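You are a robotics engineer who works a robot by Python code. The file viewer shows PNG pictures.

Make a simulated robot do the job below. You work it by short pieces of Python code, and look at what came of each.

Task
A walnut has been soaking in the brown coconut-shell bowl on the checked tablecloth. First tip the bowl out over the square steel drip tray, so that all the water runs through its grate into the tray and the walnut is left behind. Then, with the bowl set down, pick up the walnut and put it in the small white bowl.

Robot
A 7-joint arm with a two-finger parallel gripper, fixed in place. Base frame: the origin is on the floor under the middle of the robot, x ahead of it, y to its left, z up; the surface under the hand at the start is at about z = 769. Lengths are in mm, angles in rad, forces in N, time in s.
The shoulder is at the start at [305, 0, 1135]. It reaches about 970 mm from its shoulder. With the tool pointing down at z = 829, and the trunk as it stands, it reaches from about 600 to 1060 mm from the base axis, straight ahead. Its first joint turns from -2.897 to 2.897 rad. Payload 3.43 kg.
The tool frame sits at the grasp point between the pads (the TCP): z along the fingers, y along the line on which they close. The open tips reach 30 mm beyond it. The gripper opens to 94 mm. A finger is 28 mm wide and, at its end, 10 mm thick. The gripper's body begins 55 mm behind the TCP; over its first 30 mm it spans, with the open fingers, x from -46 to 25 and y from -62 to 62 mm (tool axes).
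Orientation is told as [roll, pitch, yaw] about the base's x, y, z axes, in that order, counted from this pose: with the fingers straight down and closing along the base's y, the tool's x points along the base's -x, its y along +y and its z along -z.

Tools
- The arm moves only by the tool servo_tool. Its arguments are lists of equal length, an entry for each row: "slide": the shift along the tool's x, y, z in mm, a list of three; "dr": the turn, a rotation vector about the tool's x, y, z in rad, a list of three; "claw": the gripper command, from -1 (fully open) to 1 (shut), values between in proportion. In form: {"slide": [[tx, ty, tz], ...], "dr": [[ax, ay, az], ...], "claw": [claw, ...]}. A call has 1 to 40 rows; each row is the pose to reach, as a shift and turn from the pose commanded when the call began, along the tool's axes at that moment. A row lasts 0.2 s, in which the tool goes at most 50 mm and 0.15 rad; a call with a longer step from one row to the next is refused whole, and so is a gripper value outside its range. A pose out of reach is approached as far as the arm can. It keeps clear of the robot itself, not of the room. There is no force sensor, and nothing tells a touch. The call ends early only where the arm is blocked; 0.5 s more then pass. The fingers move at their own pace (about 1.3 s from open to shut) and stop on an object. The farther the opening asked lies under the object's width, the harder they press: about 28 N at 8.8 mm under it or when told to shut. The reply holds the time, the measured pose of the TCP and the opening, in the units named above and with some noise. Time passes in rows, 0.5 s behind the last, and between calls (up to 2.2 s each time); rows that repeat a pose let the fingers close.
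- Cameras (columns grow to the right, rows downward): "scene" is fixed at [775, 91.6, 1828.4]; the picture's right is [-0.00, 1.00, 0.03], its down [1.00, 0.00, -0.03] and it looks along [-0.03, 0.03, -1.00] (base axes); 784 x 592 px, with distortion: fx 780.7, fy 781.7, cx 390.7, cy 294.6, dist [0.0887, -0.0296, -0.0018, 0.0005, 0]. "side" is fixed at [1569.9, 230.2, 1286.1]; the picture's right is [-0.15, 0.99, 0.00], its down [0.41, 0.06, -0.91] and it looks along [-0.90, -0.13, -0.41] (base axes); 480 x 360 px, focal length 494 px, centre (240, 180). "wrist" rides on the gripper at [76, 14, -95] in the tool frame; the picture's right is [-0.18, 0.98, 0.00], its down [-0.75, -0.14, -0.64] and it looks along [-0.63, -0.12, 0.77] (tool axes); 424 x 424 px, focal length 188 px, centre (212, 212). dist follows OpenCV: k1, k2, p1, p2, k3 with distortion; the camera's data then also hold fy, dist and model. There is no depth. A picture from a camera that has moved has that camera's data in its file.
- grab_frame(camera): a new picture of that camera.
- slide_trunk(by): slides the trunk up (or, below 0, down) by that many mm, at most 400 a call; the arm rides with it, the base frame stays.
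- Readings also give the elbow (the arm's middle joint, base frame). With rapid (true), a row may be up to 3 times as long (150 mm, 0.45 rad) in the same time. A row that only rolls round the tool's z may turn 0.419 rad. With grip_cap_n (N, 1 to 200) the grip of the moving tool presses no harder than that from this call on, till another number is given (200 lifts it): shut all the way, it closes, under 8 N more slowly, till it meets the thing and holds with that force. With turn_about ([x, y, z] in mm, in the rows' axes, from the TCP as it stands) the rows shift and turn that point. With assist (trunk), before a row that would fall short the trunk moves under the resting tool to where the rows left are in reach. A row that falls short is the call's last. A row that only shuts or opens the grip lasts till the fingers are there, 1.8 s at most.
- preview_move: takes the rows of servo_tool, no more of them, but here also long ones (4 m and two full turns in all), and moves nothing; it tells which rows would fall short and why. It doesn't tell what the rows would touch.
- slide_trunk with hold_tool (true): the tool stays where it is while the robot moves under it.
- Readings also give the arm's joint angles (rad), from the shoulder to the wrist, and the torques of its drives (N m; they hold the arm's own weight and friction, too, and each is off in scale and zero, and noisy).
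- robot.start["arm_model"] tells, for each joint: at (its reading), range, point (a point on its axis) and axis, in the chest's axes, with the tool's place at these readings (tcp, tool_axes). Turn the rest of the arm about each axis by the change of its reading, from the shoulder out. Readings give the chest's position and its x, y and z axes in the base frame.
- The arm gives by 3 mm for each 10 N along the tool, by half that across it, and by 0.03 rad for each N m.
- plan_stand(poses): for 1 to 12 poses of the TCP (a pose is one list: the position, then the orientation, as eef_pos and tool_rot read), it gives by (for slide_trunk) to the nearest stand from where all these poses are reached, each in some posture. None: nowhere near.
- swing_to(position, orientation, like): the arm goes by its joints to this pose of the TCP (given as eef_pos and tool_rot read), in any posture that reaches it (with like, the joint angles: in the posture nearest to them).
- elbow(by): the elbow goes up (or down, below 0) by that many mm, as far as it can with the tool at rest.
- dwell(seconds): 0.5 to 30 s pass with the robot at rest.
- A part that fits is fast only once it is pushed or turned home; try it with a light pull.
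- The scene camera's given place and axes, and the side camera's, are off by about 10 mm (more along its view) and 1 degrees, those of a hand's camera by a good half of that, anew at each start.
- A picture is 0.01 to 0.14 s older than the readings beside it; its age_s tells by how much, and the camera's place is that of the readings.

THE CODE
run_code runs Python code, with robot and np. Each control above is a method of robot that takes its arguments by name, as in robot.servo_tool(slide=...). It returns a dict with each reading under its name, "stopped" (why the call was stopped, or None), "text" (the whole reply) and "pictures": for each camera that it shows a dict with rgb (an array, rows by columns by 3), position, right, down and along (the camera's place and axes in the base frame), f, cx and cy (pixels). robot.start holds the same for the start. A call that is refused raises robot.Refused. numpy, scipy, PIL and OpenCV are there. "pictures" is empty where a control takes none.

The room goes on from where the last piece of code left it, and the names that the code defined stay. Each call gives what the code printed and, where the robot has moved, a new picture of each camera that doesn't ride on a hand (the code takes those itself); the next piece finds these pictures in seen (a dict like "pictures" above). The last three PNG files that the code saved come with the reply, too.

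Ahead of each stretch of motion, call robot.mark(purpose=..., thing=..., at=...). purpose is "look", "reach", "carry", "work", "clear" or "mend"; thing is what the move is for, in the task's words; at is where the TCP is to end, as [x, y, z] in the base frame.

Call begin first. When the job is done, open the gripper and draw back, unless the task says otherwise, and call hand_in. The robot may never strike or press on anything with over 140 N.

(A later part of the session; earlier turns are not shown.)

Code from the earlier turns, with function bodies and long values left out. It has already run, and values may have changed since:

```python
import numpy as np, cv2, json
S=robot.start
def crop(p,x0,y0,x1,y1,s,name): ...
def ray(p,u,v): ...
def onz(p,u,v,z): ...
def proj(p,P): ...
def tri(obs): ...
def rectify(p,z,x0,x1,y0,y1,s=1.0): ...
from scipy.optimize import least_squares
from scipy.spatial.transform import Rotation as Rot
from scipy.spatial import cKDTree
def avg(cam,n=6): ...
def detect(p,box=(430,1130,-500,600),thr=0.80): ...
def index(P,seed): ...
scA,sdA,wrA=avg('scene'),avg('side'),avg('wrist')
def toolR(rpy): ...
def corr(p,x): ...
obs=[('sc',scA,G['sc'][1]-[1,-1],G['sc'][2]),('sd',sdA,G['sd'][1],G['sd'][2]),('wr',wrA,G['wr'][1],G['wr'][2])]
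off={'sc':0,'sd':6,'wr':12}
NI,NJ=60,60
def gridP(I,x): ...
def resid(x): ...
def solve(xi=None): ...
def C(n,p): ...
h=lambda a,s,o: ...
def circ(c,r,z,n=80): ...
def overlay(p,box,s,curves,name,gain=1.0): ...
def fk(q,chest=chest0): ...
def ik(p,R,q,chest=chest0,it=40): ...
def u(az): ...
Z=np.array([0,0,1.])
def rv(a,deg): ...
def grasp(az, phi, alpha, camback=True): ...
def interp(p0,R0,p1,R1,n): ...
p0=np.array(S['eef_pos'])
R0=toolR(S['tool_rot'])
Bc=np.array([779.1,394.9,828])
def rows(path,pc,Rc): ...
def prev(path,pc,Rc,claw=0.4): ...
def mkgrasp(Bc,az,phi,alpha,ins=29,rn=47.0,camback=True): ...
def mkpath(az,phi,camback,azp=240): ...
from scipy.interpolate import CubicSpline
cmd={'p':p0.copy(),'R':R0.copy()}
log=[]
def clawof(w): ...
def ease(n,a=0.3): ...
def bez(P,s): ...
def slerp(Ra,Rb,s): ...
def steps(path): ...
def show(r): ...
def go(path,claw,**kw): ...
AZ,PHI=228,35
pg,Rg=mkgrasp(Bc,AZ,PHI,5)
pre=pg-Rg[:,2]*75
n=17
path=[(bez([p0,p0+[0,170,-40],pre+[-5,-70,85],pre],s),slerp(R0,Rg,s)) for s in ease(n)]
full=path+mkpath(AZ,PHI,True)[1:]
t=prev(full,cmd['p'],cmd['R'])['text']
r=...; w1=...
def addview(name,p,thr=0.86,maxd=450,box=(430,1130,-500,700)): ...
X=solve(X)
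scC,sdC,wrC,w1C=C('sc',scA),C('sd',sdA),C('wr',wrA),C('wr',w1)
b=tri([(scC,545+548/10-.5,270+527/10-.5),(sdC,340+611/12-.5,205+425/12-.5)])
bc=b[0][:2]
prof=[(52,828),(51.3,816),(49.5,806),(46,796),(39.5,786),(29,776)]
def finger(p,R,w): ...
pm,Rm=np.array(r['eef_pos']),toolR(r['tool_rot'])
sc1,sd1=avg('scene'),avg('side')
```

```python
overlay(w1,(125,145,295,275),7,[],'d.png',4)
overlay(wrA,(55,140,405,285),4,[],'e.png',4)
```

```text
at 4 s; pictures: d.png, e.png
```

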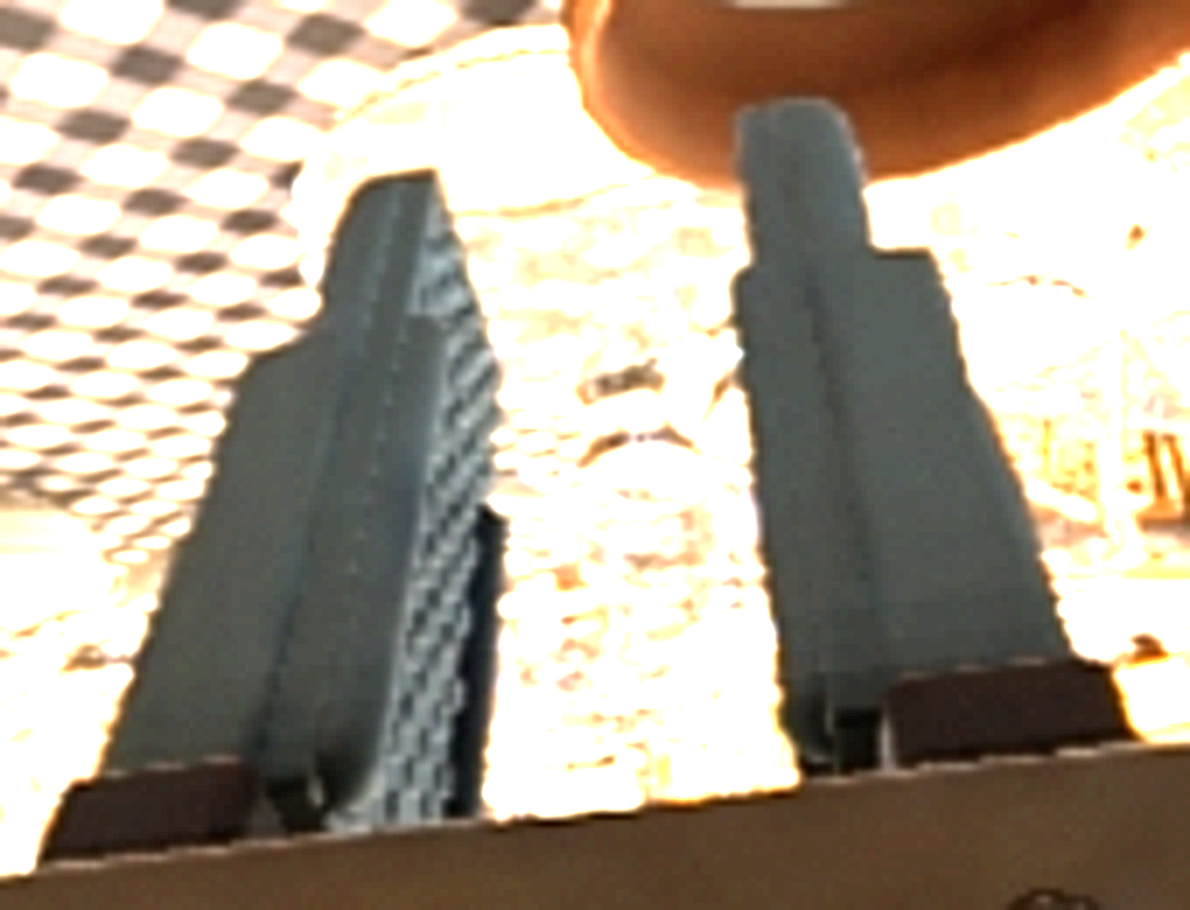

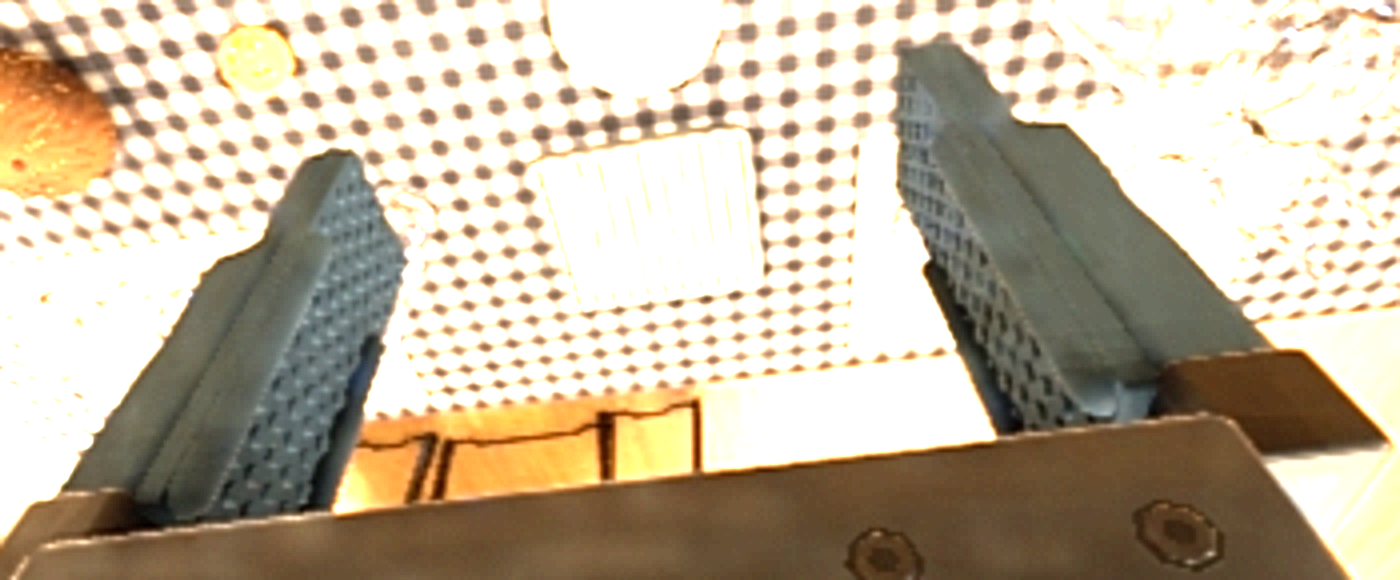

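```python
F=[]  # cam name, picture, pose, width, kind, sg, sx, pixel
P0=(np.array(S['eef_pos']),toolR(S['tool_rot'])); P1=(pm,Rm)
def addF(n,p,P,w,o,s,L,sig=0.5):
    for kind,sg,sx,px in L: F.append((n,p,P,w,kind,sg,sx,np.array(h(px,s,o)),sig))
addF('sc',sc1,P1,28,(570,225),12,[(0,-1,-1,(153,558)),(0,1,-1,(462,810)),(1,-1,-1,(252,355)),(1,1,-1,(692,710)),(2,-1,-1,(352,455)),(2,1,-1,(568,642))])
addF('sd',sd1,P1,28,(360,145),14,[(0,-1,-1,(135,762)),(0,1,-1,(400,835)),(1,-1,-1,(160,528)),(1,1,-1,(535,645)),(1,1,1,(610,697)),(2,-1,-1,(228,603)),(2,1,-1,(428,640))],0.7)
addF('sd',sdA,P0,93.8,(120,0),12,[(0,-1,-1,(230,678)),(0,1,-1,(930,714)),(2,-1,-1,(265,505)),(2,1,-1,(880,530))],0.8)
addF('wr',w1,P1,28,(125,145),7,[(0,-1,1,(395,174)),(0,1,1,(790,99)),(1,-1,1,(250,360)),(1,1,1,(932,252)),(2,-1,1,(443,318)),(2,1,1,(735,275))],0.7)
addF('wr',wrA,P0,93.8,(55,140),4,[(0,-1,1,(330,152)),(0,1,1,(928,44)),(1,-1,1,(210,265)),(1,1,1,(1068,123)),(2,-1,1,(332,235)),(2,1,1,(932,135))],0.9)
NF=9; g0=np.array([13,7.5,29.5,14,18,5,14,0,5.]); gs=np.array([1.5,2,1,1.5,4,5,1.5,1,5])
def resid2(y,parts=False):
    x=y[NF:]; g=y[:NF].reshape(3,3); rr=[]
    for n,p,(pp,RR),w,kind,sg,sx,uv,sig in F:
        q=corr(p,x[off[n]:off[n]+6]); a,b,c=g[kind]
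        rr.append((proj(q,pp+RR@np.array([sx*a,sg*(w/2+b),c]))[0]-uv)/sig)
    if parts: return np.array(rr)
    r=resid(x); k=len(r)-(NI+NJ)-1; r[k]*=0.4
    return np.r_[r,np.ravel(rr),(y[:NF]-g0)/gs]
def solve2():
    global X,gF
    x=np.zeros(24+NI+NJ+6*len(obs)); x[:len(X)]=X
    s=least_squares(resid2,np.r_[g0,x],loss='soft_l1',f_scale=2.5,x_scale='jac')
    gF=s.x[:NF].reshape(3,3); X=s.x[NF:]; print(gF); print(X[:24].reshape(4,6)); print(X[24+NI+NJ+12:].reshape(-1,6)); print(resid2(s.x,True).T.round(1))
solve2()
scC,sdC,wrC,w1C=C('sc',scA),C('sd',sdA),C('wr',wrA),C('wr',w1)
b=tri([(scC,545+548/10-.5,270+527/10-.5),(sdC,340+611/12-.5,205+425/12-.5)]); print(b)
bc=b[0][:2]; zr=b[0][2]
overlay(w1C,(160,55,340,270),6,[circ(bc,52,zr),circ(bc,48,zr)]+[circ(bc,r_,z) for r_,z in prof[1:4]]+[finger(pm,Rm,28)],'a.png',2.0)
```

```text
[[14.44  5.84 29.34]
 [14.66 14.2  -0.3 ]
 [12.71 -0.92  4.32]]
[[-11.84  -5.94  13.3   -7.29  12.34 -17.01]
 [ -4.17   0.96   7.39  -0.79  12.35  -8.25]
 [  1.58  -0.81   6.37 -15.47  -2.18   4.4 ]
 [908.95  66.6  -30.13  24.51  24.46 767.62]]
[[ 0.69 -0.37  0.05 -0.16 -2.97 -0.48]
 [-1.34  0.3  -0.08 -0.32  1.07  0.55]]
[[-0.6 -0.4 -0.2  2.   0.  -1.2 -1.4 -1.3 -1.  -0.4  0.8  1.4 -1.   1.1  1.2  1.2  1.5 -1.2 -1.4 -0.4 -1.3 -2.  -0.1  1.7  2.2  4.8  0.4  0.6  2.3]
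 [-0.1 -0.3 -1.2  0.6  0.7 -2.3 -1.5 -0.4 -0.2 -1.   0.5 -1.2  0.2  1.4  0.5  1.3  1.   1.4  2.5  1.3  1.   1.6  0.4 -1.7 -1.2 -3.5 -2.  -1.5 -1.2]]
(array([780.29, 390.88, 825.18]), [0.5911898710872056, 0.5911898710873106])
at 4 s; pictures: a.png
```

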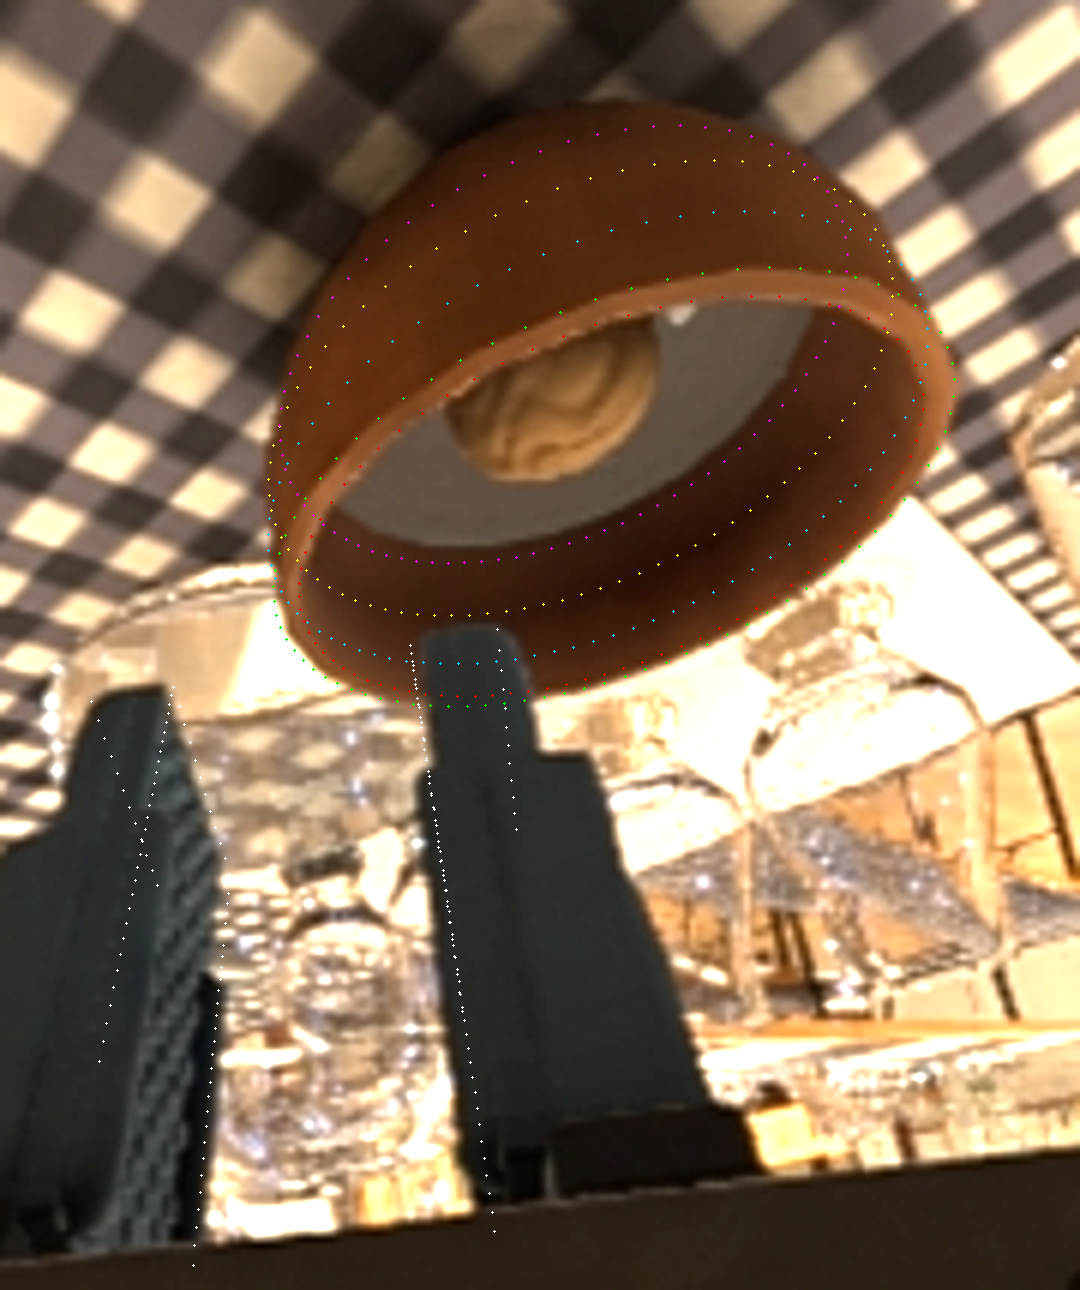

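```python
Bc=np.array([780.2,391.2,825.6])
pg,Rg=mkgrasp(Bc,AZ,PHI,5,ins=31,rn=46.5)
pg=pg-np.array([0.3,-0.8,0.9])
pa=cmd['p'].copy()
path=[(bez([pa,pg-Rg[:,2]*50,pg-Rg[:,2]*25,pg],s),Rg) for s in ease(7,0.4)]
path+=[(pg,Rg)]*2
print(pg,steps(path))
robot.mark(purpose='reach',thing='brown coconut-shell bowl',at=pg.round(1).tolist())
r=go(path,[clawof(28)]*8+[1.0])
w2=avg('wrist',4); sc2,sd2=avg('scene',4),avg('side',4)
overlay(C('wr',w2),(110,60,424,290),4,[circ(Bc,52,Bc[2])],'a.png',2.0)
overlay(C('sc',sc2),(530,220,680,375),6,[circ(Bc,52,Bc[2])],'b.png',1.8)
overlay(C('sd',sd2),(330,150,450,285),7,[circ(Bc,52,Bc[2])],'c.png',1.8)
```

```text
[745.15 360.03 823.88] (np.float64(19.158954205572716), 8.885194328250331e-17)
t: 6.8
eef_pos: [745.0, 358.9, 826.3]
tool_rot: [0.089, -0.609, -0.733]
width: 13.1
joint angles: [-0.154, 1.632, -1.981, 1.71, 1.185, -1.642, 2.625]
joint torques: [0.72, 21.26, 7.56, 0.43, 0.11, -0.6, -0.19]
elbow: [699.7, 98.9, 1139.9]
joints allow a turn about the tool's z of: [0.524, -5.585]
trunk travel left (down, up): [-250.0, 240.0]
chest position: [306.5, 1.1, 1128.6]
chest axes: [[1.0, 0.0, -0.0016], [0.0, 1.0, -0.0008], [0.0016, 0.0008, 1.0]]
stopped None
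pos err [-0.15 -1.13  2.42] rot err mrad [2.3  0.44 1.03]
at 7 s; pictures: scene, side, a.png, b.png, c.png
```

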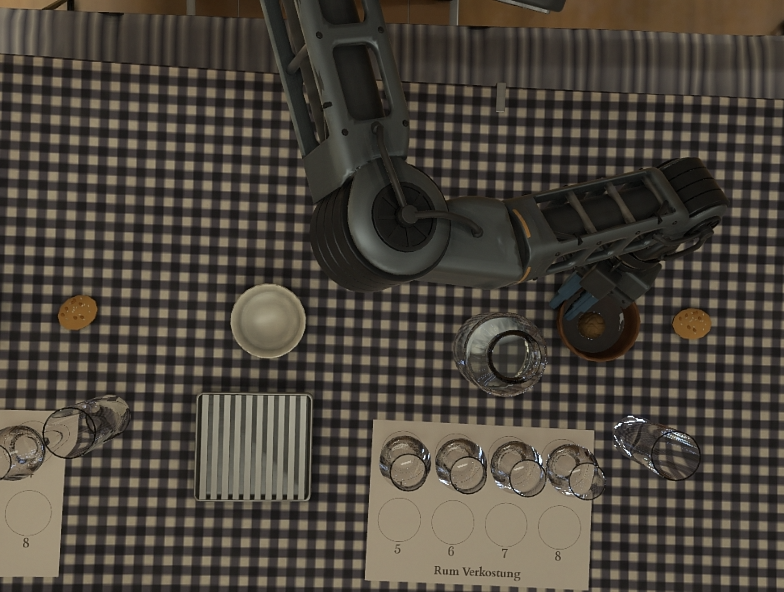

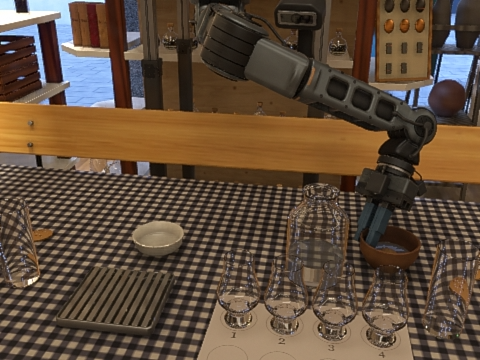

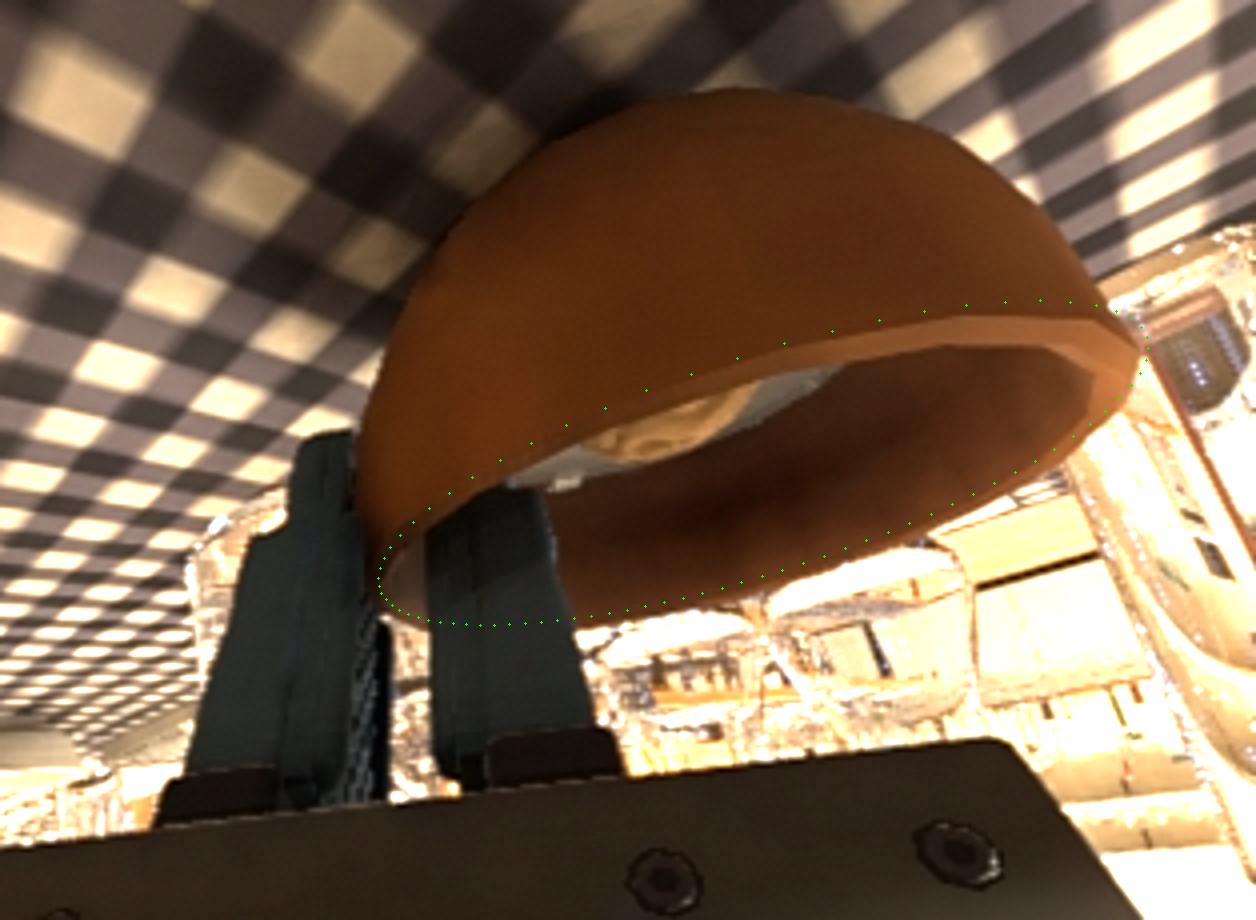

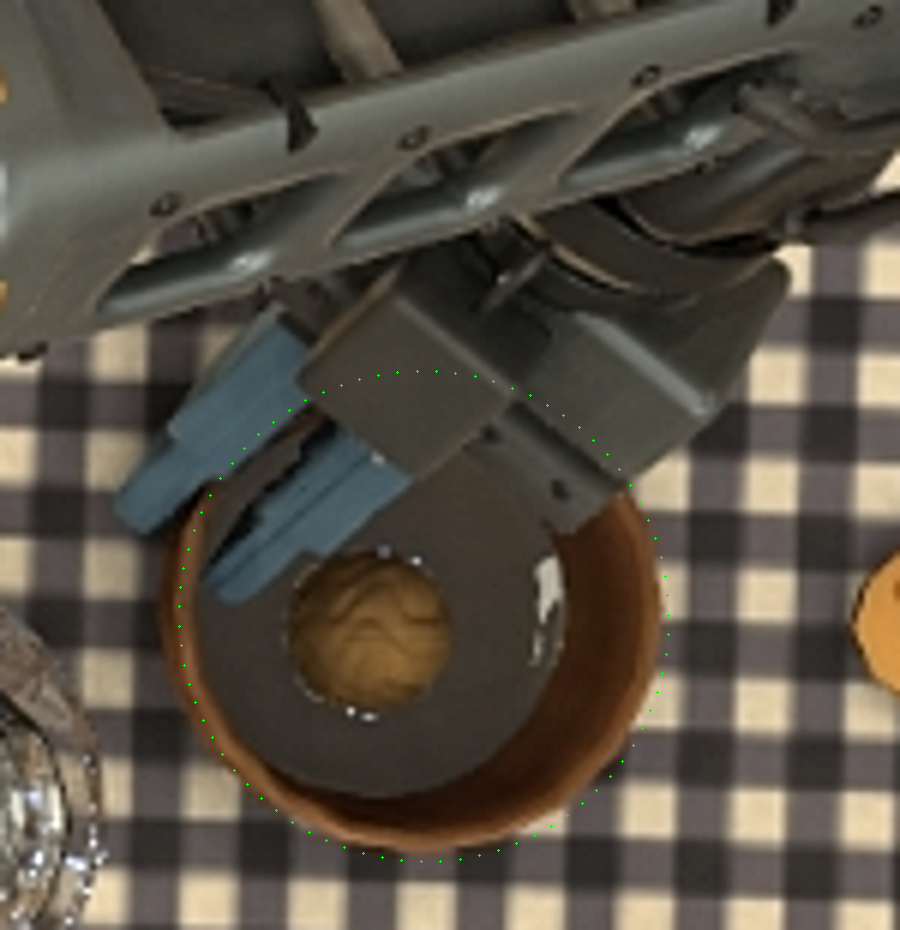

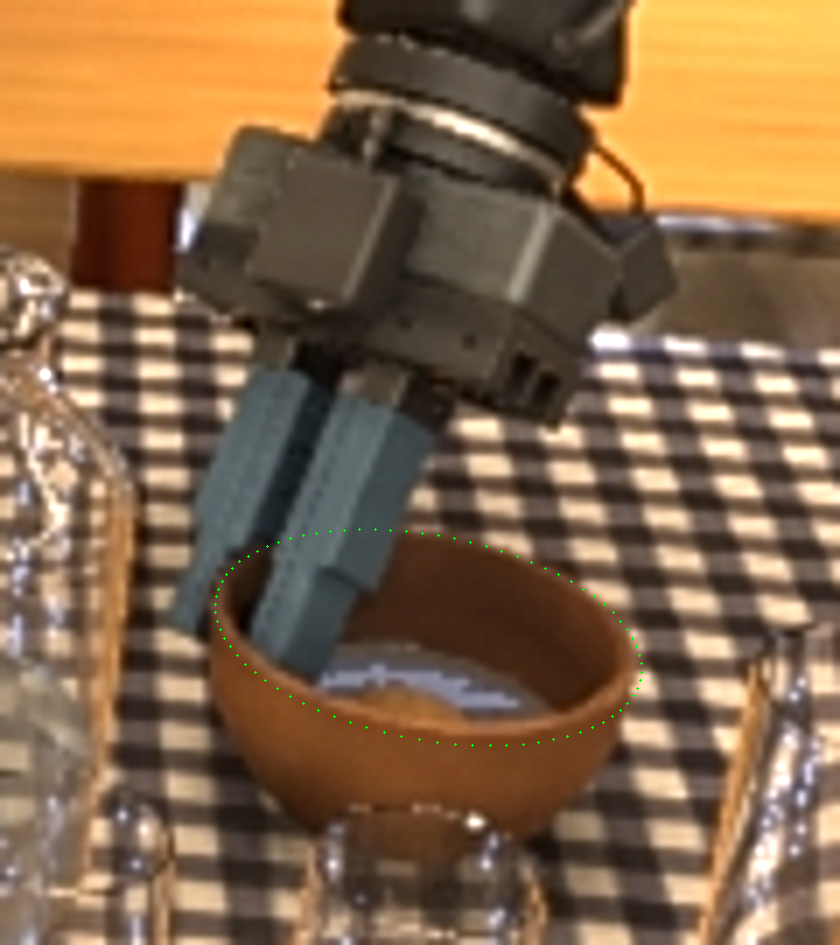

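```python
for a,b,w in [((100,962),(100,575),(600,651)),((562,962),(945,668),(735,635)),((572,535),(1172,172),(725,516)),((108,533),(430,102),(565,542))]:
    print('tray',tri([(scC,*h(a,4,(170,260))),(sdC,*h(b,9,(45,255))),(wrC,*h(w,3,(0,0)))])[0])
WB=tri([(scC,170+393/4-.5,260+244/4-.5),(sdC,474/3-.5,701/3-.5),(wrC,641/3-.5,428/3-.5)])[0]
CF=tri([(scC,440+295/4-.5,250+427/4-.5),(sdC,964/3-.5,572/3-.5)])[0]
GL=tri([(scC,*h((485,370),7,(0,380))),(sdC,*h((85,190),9,(0,185)))])[0]
G1=tri([(scC,408,472),(sdC,717/3-.5,766/3-.5)])[0]
GR=tri([(scC,676,454),(sdC,1380/3,740/3)])[0]
print(WB,CF,GL,G1,GR)
cyl={'carafe':(CF[:2],57,905),'neck':(CF[:2],34,935),'tallL':(GL[:2],31,913),'tallR':(GR[:2],31,914),'glen1':(G1[:2],34,889),'glen2':(G1[:2]+[2,75],34,889),'white':(WB[:2],51,803)}
def boxpts(x,y,z,n=4): return np.array([[a,b,c] for a in np.linspace(*x,n) for b in np.linspace(*y,n) for c in np.linspace(*z,n)])
t_=np.linspace(0,2*np.pi,16,endpoint=False)
HAND=np.vstack([boxpts((-14,14),(-24,24),(-55,30)),boxpts((-46,25),(-62,62),(-85,-55)),boxpts((-62,40),(-55,55),(-120,-85)),boxpts((60,110),(-8,38),(-128,-82)),
   np.array([[62*np.cos(t),62*np.sin(t),z] for t in t_ for z in (-150,-205,-255)])])
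BOWL=np.array([[r_*np.cos(t),r_*np.sin(t),z] for t in np.linspace(0,2*np.pi,48,endpoint=False) for r_,z in [(52,0),(51.8,-5),(51.2,-11),(49.5,-20),(46.3,-30),(40,-40),(29.5,-50),(20,-58)]])
def clear(P):
    o={}
    for k,(c,r_,zt) in cyl.items():
        a=np.maximum(np.linalg.norm(P[:,:2]-c,axis=1)-r_,0); b=np.maximum(P[:,2]-zt,0); o[k]=np.hypot(a,b).min()
    a=np.hypot(np.maximum(np.abs(P[:,0]-950)-71,0),np.maximum(np.abs(P[:,1]+50)-75,0)); o['tray']=np.hypot(a,np.maximum(P[:,2]-783,0)).min()
    o['xmin']=P[:,0].min(); o['table']=P[:,2].min()-768
    return o
B0=Bc+np.array([-1.5,-1.5,1.0])
def bpose(Cc,yaw,th):
    Rb=rv(np.cross(Z,u(AZ+90+yaw)),th)@rv(Z,yaw); return np.array(Cc)+Rb@(pg-B0),Rb@Rg,Rb
def report(states):
    oh=[clear(p+HAND@R.T) for p,R,Rb in [bpose(*s) for s in states]]; ob=[clear(np.array(s[0])+BOWL@bpose(*s)[2].T) for s in states]
    print('hand',{k:round(min(o[k] for o in oh)) for k in oh[0]}); print('bowl',{k:round(min(o[k] for o in ob)) for k in ob[0]})
YAW=240-AZ-90
K=np.array([[*B0,0,0],[776,391,846,0,0],[742,385,868,0,0],[685,325,878,0,0],[668,240,880,-3,0],[700,135,882,-14,0],[790,50,882,-34,0],[890,-2,874,-58,5],[950,-18,862,-73,14],[976,-20,853,YAW,22]])
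def spl(K,n,a=0.25,wt=1.2):
    d=np.r_[0,np.cumsum(np.linalg.norm(np.diff(K*[1,1,1,wt,wt],axis=0),axis=1))]
    cs=CubicSpline(d/d[-1],K,bc_type='natural'); return [(k[:3],k[3],k[4]) for k in cs(ease(n,a))]
st=spl(K,27); report(st)
path=[bpose(*s)[:2] for s in st]; print(steps(path))
pour=[(np.array([985,-8,841.]),YAW,t) for t in (35,50,65,80,95,108)]; report(pour)
print(prev(path+[bpose(*s)[:2] for s in pour],cmd['p'],cmd['R'],1.0)['text'])
print(np.array([np.r_[s[0],s[1],s[2]] for s in st]).round(0))
```

```text
tray [1018.54 -122.69  782.49]
tray [1019.75   23.81  784.32]
tray [880.34  24.85 783.26]
tray [ 880.41 -123.75  782.76]
[784.08 -33.33 800.86] [819.29 259.95 931.3 ] [ 912.06 -238.11  908.75] [960.5  144.59 885.03] [930.26 454.56 910.55]
hand {'carafe': 24, 'neck': 37, 'tallL': 167, 'tallR': 123, 'glen1': 3, 'glen2': 53, 'white': 36, 'tray': 35, 'xmin': 459, 'table': 22}
bowl {'carafe': 27, 'neck': 50, 'tallL': 142, 'tallR': 82, 'glen1': 75, 'glen2': 147, 'white': 19, 'tray': 9, 'xmin': 616, 'table': 1}
(np.float64(34.3717804272974), 0.13981523029942)
hand {'carafe': 144, 'neck': 164, 'tallL': 29, 'tallR': 307, 'glen1': 34, 'glen2': 76, 'white': 12, 'tray': 26, 'xmin': 755, 'table': 41}
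bowl {'carafe': 203, 'neck': 226, 'tallL': 167, 'tallR': 377, 'glen1': 64, 'glen2': 137, 'white': 105, 'tray': 0, 'xmin': 935, 'table': 14}
every row is in reach
[[779. 390. 827.   0.   0.]
 [779. 390. 832.   0.   0.]
 [777. 391. 842.   0.   0.]
 [768. 391. 856.  -0.  -0.]
 [745. 386. 867.  -0.  -0.]
 [718. 371. 874.   0.   0.]
 [696. 345. 877.   0.   0.]
 [680. 314. 878.  -0.  -0.]
 [671. 281. 879.  -1.  -0.]
 [668. 248. 880.  -3.  -0.]
 [670. 214. 881.  -5.   0.]
 [678. 181. 881.  -8.   0.]
 [691. 150. 882. -12.   0.]
 [709. 122. 882. -16.  -0.]
 [731.  97. 883. -21.  -0.]
 [756.  75. 883. -27.  -0.]
 [782.  55. 882. -32.  -0.]
 [810.  37. 881. -39.   0.]
 [839.  21. 879. -45.   2.]
 [868.   7. 877. -52.   3.]
 [897.  -5. 873. -60.   6.]
 [925. -13. 868. -67.   9.]
 [948. -18. 863. -72.  13.]
 [963. -19. 858. -76.  18.]
 [972. -20. 854. -77.  21.]
 [975. -20. 853. -78.  22.]
 [976. -20. 853. -78.  22.]]
at 7 s; pictures: scene, side
```

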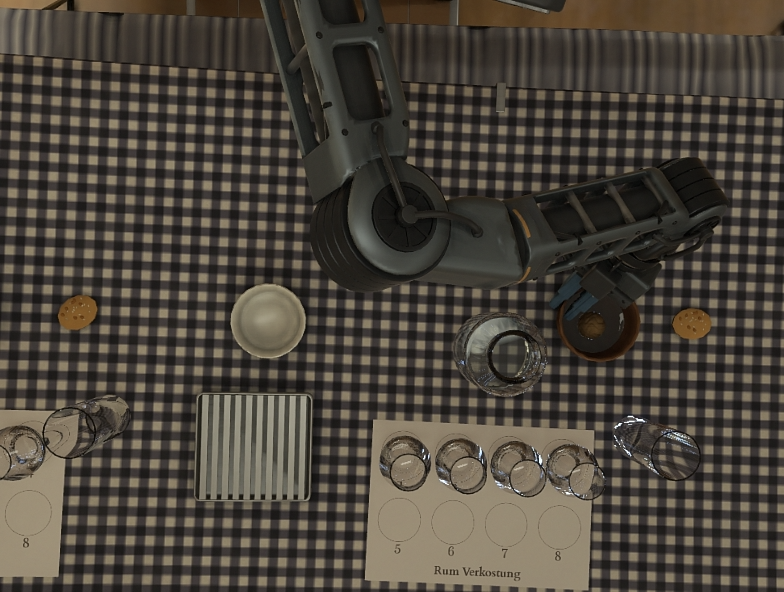

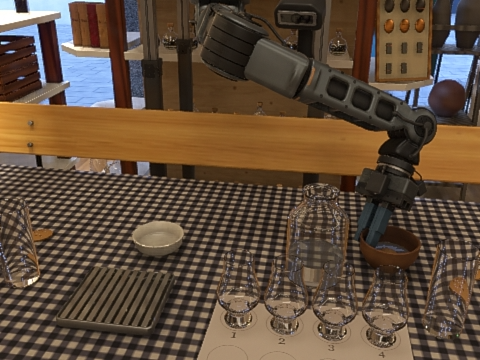

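```python
K=np.array([[*B0,0,0],[777,391,850,0,0],[745,384,880,0,0],[690,322,898,0,0],[672,235,905,-2,0],[698,125,908,-12,0],[785,25,910,-33,0],[885,-30,903,-56,7],[945,-38,882,-71,19],[972,-28,860,YAW,28]])
st=spl(K,29); report(st)
path=[bpose(*s)[:2] for s in st]; print(steps(path))
allp=np.vstack([p+HAND@R.T for p,R in path]); print('xmin below 970',allp[allp[:,2]<970,0].min())
print(prev(path+[bpose(*s)[:2] for s in pour],cmd['p'],cmd['R'],1.0)['text'])
```

```text
hand {'carafe': 35, 'neck': 58, 'tallL': 150, 'tallR': 123, 'glen1': 39, 'glen2': 86, 'white': 59, 'tray': 44, 'xmin': 463, 'table': 22}
bowl {'carafe': 27, 'neck': 50, 'tallL': 119, 'tallR': 81, 'glen1': 85, 'glen2': 159, 'white': 46, 'tray': 16, 'xmin': 620, 'table': 1}
(np.float64(33.91141821422659), 0.14962268776333756)
xmin below 970 507.06560102695494
every row is in reach
at 7 s; pictures: scene, side
```

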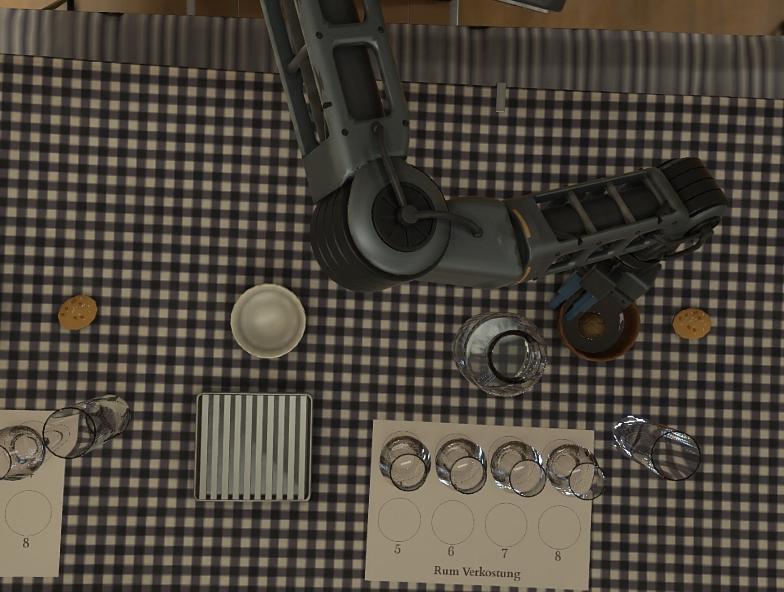

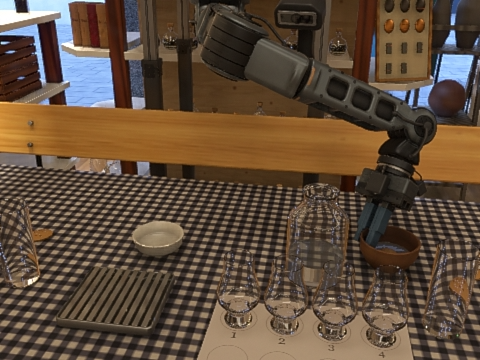

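```python
robot.mark(purpose='carry',thing='brown coconut-shell bowl',at=path[-1][0].round(1).tolist())
lift=[bpose(B0+np.array([-1.5,1,20])*s,0,0)[:2] for s in ease(4,0.5)]
r=go(lift,1.0)
w3=avg('wrist',4); sc3,sd3=avg('scene',4),avg('side',4)
Bn=B0+[-1.5,1,20]
overlay(C('wr',w3),(110,60,424,290),4,[circ(Bn,52,Bn[2])],'a.png',2.0)
overlay(C('sc',sc3),(530,220,680,375),6,[circ(Bn,52,Bn[2])],'b.png',1.8)
overlay(C('sd',sd3),(330,150,450,285),7,[circ(Bn,52,Bn[2])],'c.png',1.8)
```

```text
t: 8.0
eef_pos: [742.8, 358.7, 846.9]
tool_rot: [0.085, -0.61, -0.73]
width: 15.6
joint angles: [-0.147, 1.655, -1.951, 1.728, 1.21, -1.67, 2.615]
joint torques: [0.4, 22.46, 8.65, 0.03, -0.35, -0.72, -0.03]
elbow: [697.1, 92.7, 1152.7]
joints allow a turn about the tool's z of: [0.524, -5.585]
trunk travel left (down, up): [-245.0, 245.0]
chest position: [306.5, 1.0, 1128.6]
chest axes: [[1.0, 0.0, -0.0016], [0.0, 1.0, -0.0008], [0.0016, 0.0008, 1.0]]
stopped None
pos err [-0.85 -2.33  3.02] rot err mrad [-0.8   1.88  1.74]
at 10 s; pictures: scene, side, a.png, b.png, c.png
```

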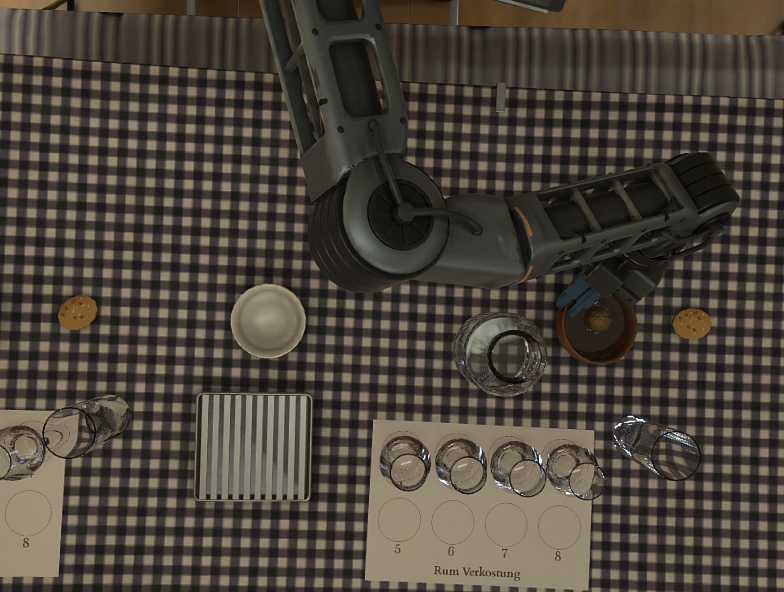

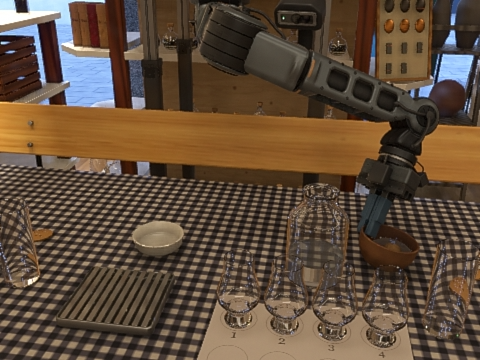

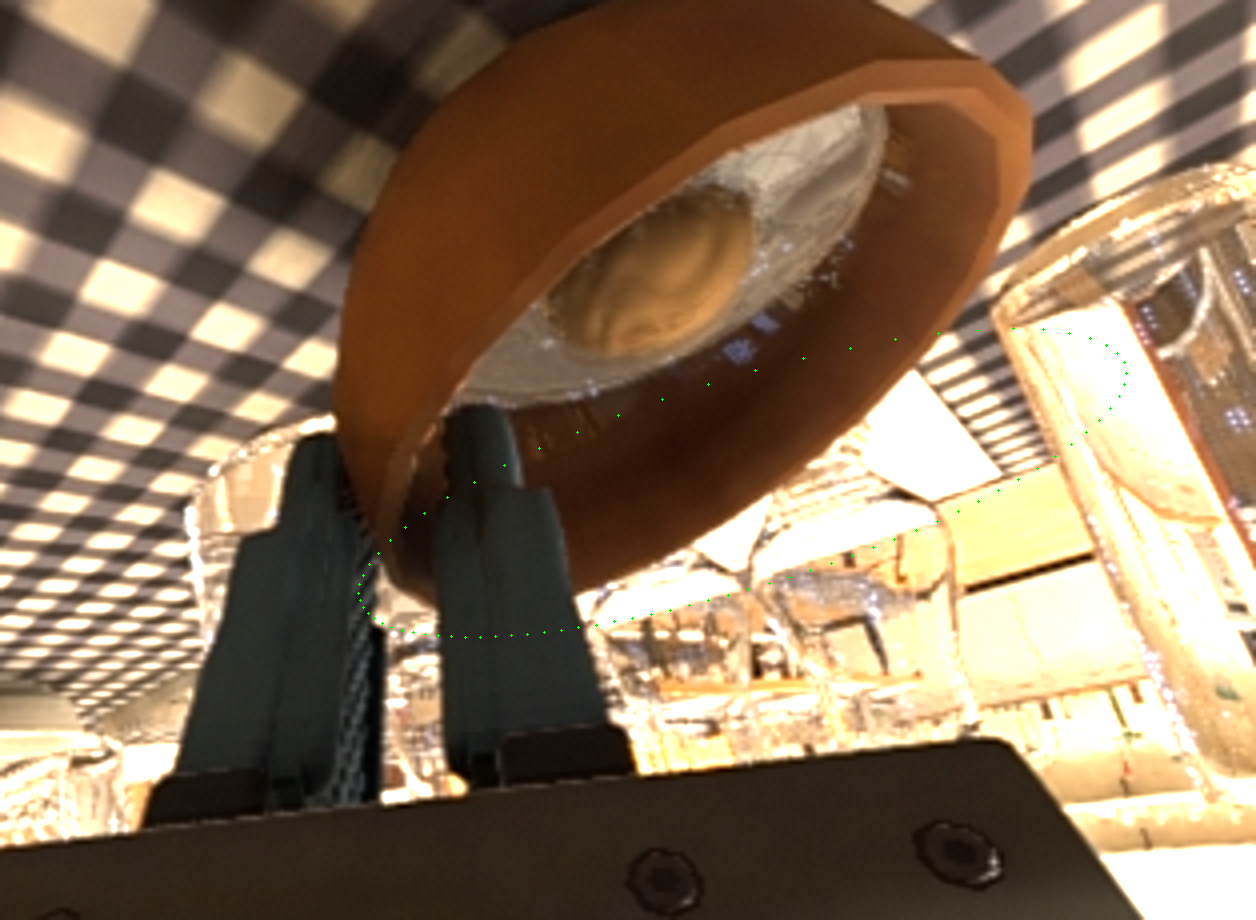

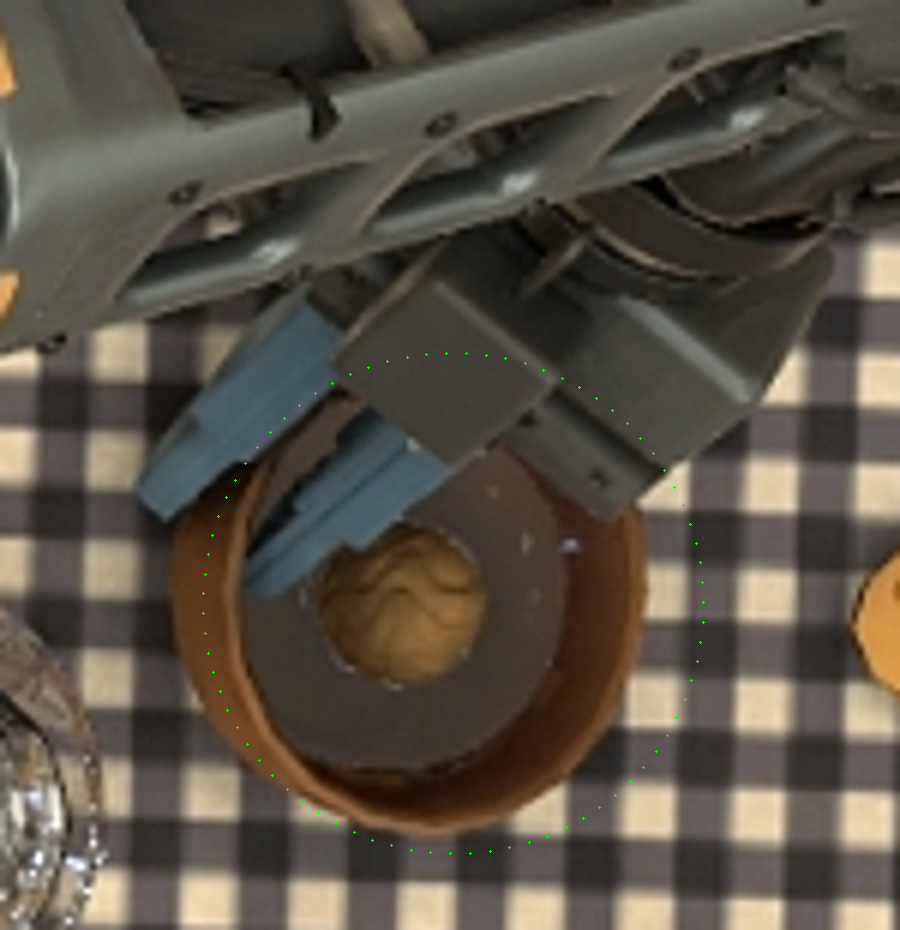

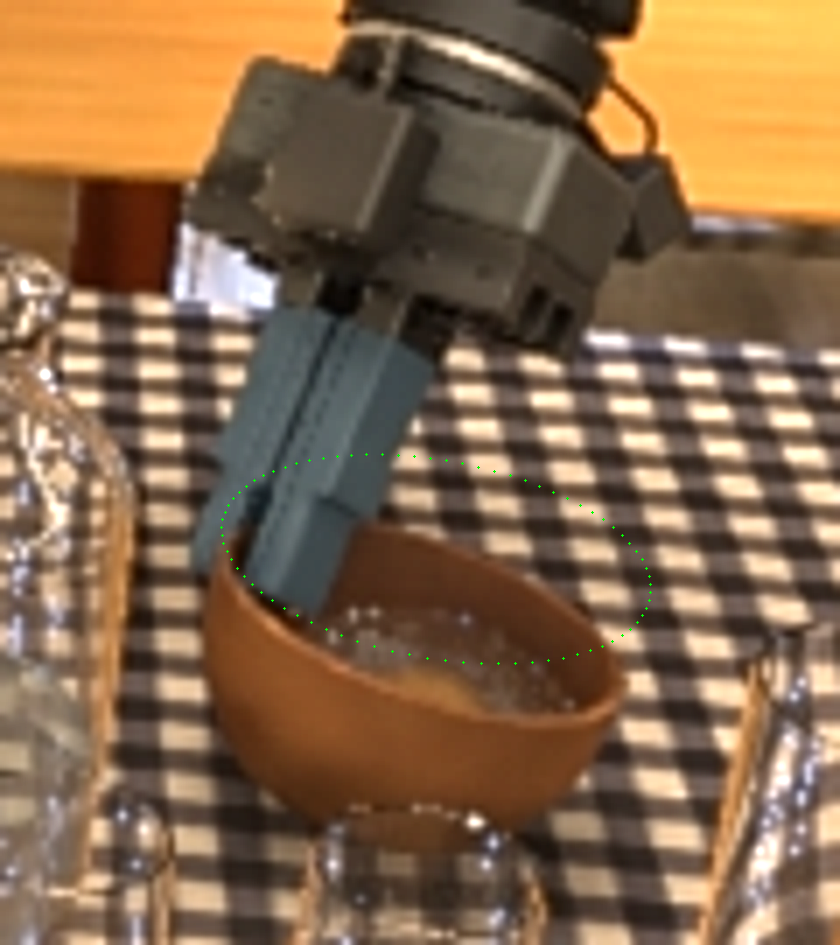

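```python
def fitrim(views,c0,n0=Z,Rr=52.0):
    t=np.linspace(0,2*np.pi,720)
    def mk(x):
        n=Rot.from_rotvec([x[3],x[4],0]).apply(n0); a=np.cross(n,[0.3,0.7,0.2]);a/=np.linalg.norm(a);b=np.cross(n,a)
        return x[:3]+Rr*(np.outer(np.cos(t),a)+np.outer(np.sin(t),b)),n
    def f(x):
        P,n=mk(x); out=[]
        for p,pts,sig in views:
            uv=proj(p,P); k=cKDTree(uv[:-1]).query(pts)[1]; tg=uv[k+1]-uv[k]; tg/=np.linalg.norm(tg,axis=1)[:,None]
            dd=pts-uv[k]; out.append((dd[:,0]*tg[:,1]-dd[:,1]*tg[:,0])/sig)
        return np.concatenate(out)
    s=least_squares(f,np.r_[c0,0,0],x_scale=[1,1,1,.02,.02],loss='soft_l1'); P,n=mk(s.x)
    return s.x[:3],n,P,np.sqrt(np.mean(s.fun**2))
def pts(L,s,o): return np.array([h(a,s,o) for a in L])
v3=[(C('wr',w3),pts([(385,520),(415,425),(520,280),(720,128),(870,62),(985,58),(1030,105),(1030,185),(910,365),(800,465),(690,545),(580,595)],4,(110,60)),1.5),
    (C('sc',sc3),pts([(225,600),(232,680),(290,770),(360,815),(435,832),(520,812),(590,755),(635,670),(647,580),(635,510)],6,(530,220)),0.7),
    (C('sd',sd3),pts([(215,555),(250,610),(330,665),(440,705),(540,728),(600,718),(627,680),(590,620),(500,560),(400,525)],7,(330,150)),0.7)]
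c3,n3,P3,e3=fitrim(v3,Bn-[0,0,10],rv(np.cross(Z,u(60)),15)@Z)
v2=[(C('wr',w2),pts([(382,570),(430,520),(560,450),(760,360),(960,318),(1095,320),(1140,355),(1120,415),(1050,475),(900,545),(750,595),(600,627)],4,(110,60)),1.5),
    (C('sc',sc2),pts([(178,600),(195,710),(270,800),(340,838),(420,848),(520,828),(600,770),(645,690),(660,600),(635,495)],6,(530,220)),0.7),
    (C('sd',sd2),pts([(213,605),(250,660),(350,708),(480,733),(580,720),(633,665),(600,610),(520,562),(410,533)],7,(330,150)),0.7)]
c2,n2,P2,e2=fitrim(v2,B0)
def desc(c,n,r):
    Rb=Rot.align_vectors([n],[Z])[0].as_matrix(); R=toolR(r['tool_rot']); p=np.array(r['eef_pos'])
    print('c',c,'tilt',np.degrees(np.arccos(n[2])).round(1),'toward az',np.degrees(np.arctan2(n[1],n[0])).round(),'lowest',(c+BOWL@Rb.T)[:,2].min().round(1),'| in tool: c',R.T@(c-p),'n',(R.T@n).round(3))
    w=r['width']
    for nm,pt in [('inner tip +x',(14,w/2+2,30)),('inner tip -x',(-14,w/2+2,30)),('inner pad +x',(14,w/2,5)),('inner pad -x',(-14,w/2,5)),('outer tip +x',(14,-w/2-2,30)),('outer tip -x',(-14,-w/2-2,30)),('outer tip c',(0,-w/2-2,30)),('outer pad c',(0,-w/2,5))]:
        q=Rb.T@(p+R@np.array(pt)-c); print('   ',nm,'r',np.hypot(q[0],q[1]).round(1),'depth',-q[2].round(1))
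print(e2,e3); desc(c2,n2,log[-2]); desc(c3,n3,log[-1])
w4=avg('wrist',3)
print(np.abs(w4['rgb'].astype(int)-w3['rgb']).mean(), robot.grab_frame(camera='side')['text'])
overlay(C('wr',w4),(110,0,424,290),4,[P3[::6]],'a.png',2.0)
overlay(C('sd',sd3),(330,150,450,285),7,[P3[::8]],'c.png',1.8)
```

```text
1.0473829506410335 2.419549681562386
c [778.55 389.69 828.02] tilt 1.5 toward az 112.0 lowest 769.5 | in tool: c [-4.54 45.06  5.09] n [-0.55  0.09 -0.83]
    inner tip +x r 33.8 depth 34.0
    inner tip -x r 41.2 depth 18.5
    inner pad +x r 40.6 depth 13.5
    inner pad -x r 39.6 depth -2.0
    outer tip +x r 50.8 depth 35.5
    outer tip -x r 56.4 depth 20.0
    outer tip c r 52.4 depth 27.7
    outer pad c r 51.4 depth 6.9
c [774.91 393.77 829.42] tilt 16.8 toward az 80.0 lowest 768.1 | in tool: c [ 9.57 46.13 18.63] n [-0.42  0.32 -0.85]
    inner tip +x r 30.6 depth 23.1
    inner tip -x r 43.3 depth 11.2
    inner pad +x r 40.8 depth 2.6
    inner pad -x r 46.1 depth -9.3
    outer tip +x r 49.1 depth 29.4
    outer tip -x r 59.2 depth 17.5
    outer tip c r 52.9 depth 23.4
    outer pad c r 56.4 depth 1.6
8.041108564732408 taken
at 12 s; pictures: a.png, c.png
```

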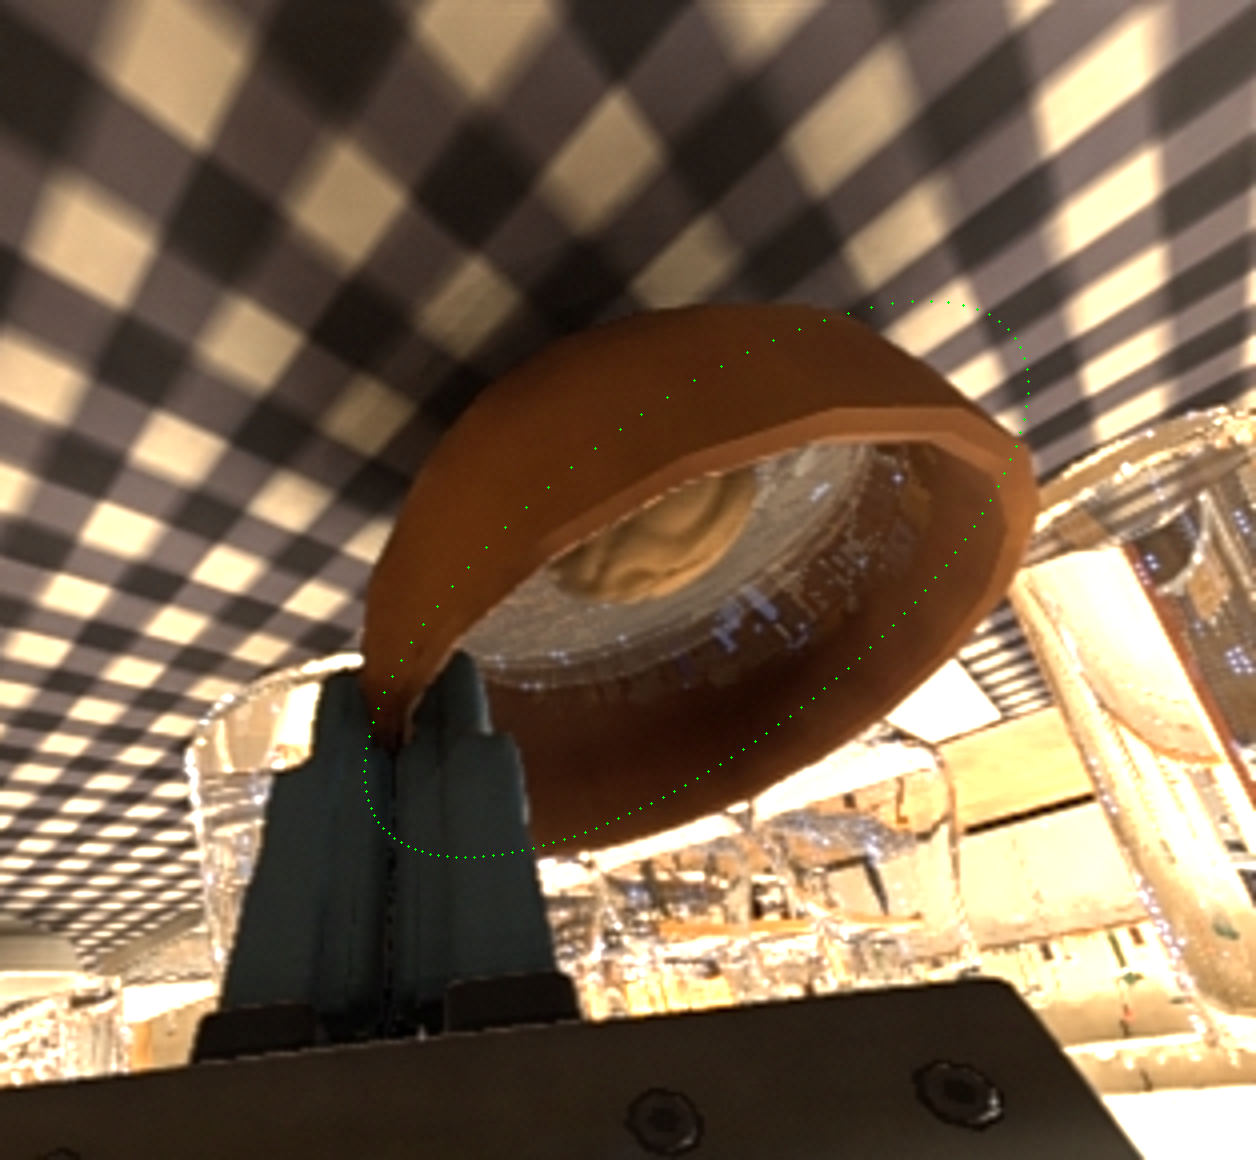

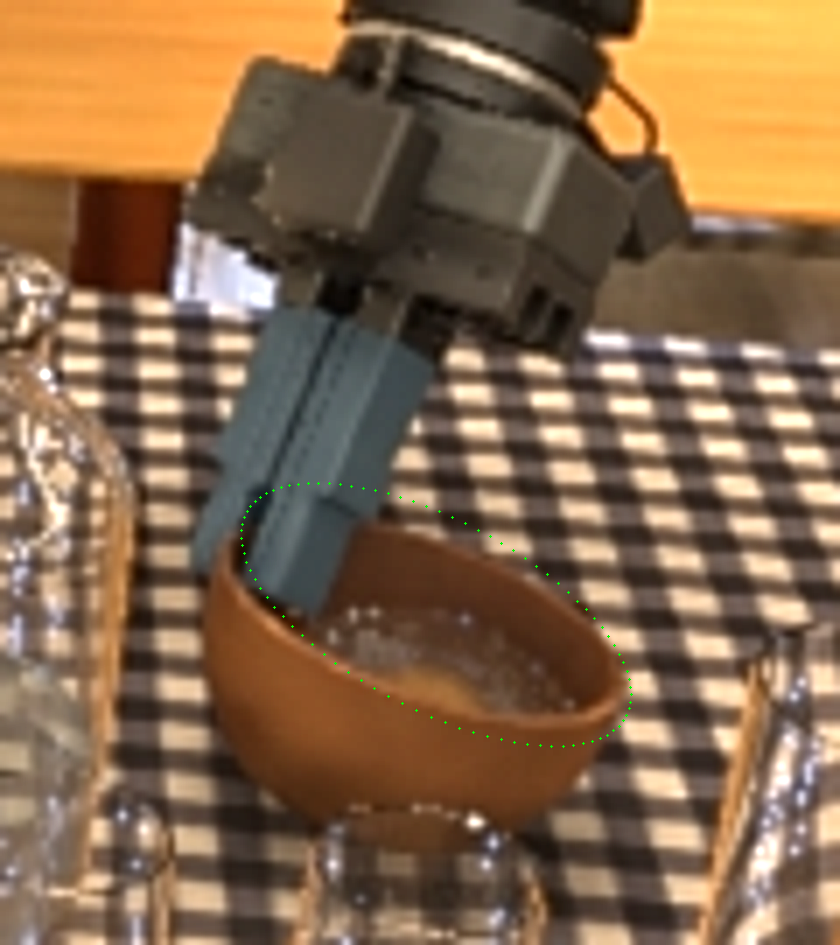

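```python
r=robot.dwell(seconds=0.5); show(r); log.append(r)
w5=avg('wrist',3); sc5,sd5=avg('scene',3),avg('side',3)
overlay(C('wr',w5),(110,60,424,290),4,[],'a.png',2.0)
overlay(C('sc',sc5),(530,220,680,375),6,[circ(Bc,52,Bc[2])],'b.png',1.8)
overlay(C('sd',sd5),(330,150,450,285),7,[circ(Bc,52,Bc[2])],'c.png',1.8)
```

```text
t: 15.0
eef_pos: [743.1, 358.1, 846.0]
tool_rot: [0.083, -0.61, -0.729]
width: 5.7
joint angles: [-0.147, 1.653, -1.951, 1.726, 1.21, -1.67, 2.613]
joint torques: [0.06, 23.34, 8.8, -0.25, -0.49, -0.78, -0.03]
elbow: [697.1, 92.7, 1152.7]
trunk travel left (down, up): [-245.0, 245.0]
chest position: [306.6, 1.1, 1128.6]
chest axes: [[1.0, 0.0, -0.0016], [0.0, 1.0, -0.0008], [0.0016, 0.0008, 1.0]]
stopped None
pos err [-0.55 -2.93  2.12] rot err mrad [-2.03  2.98  1.59]
at 16 s; pictures: scene, side, a.png, b.png, c.png
```

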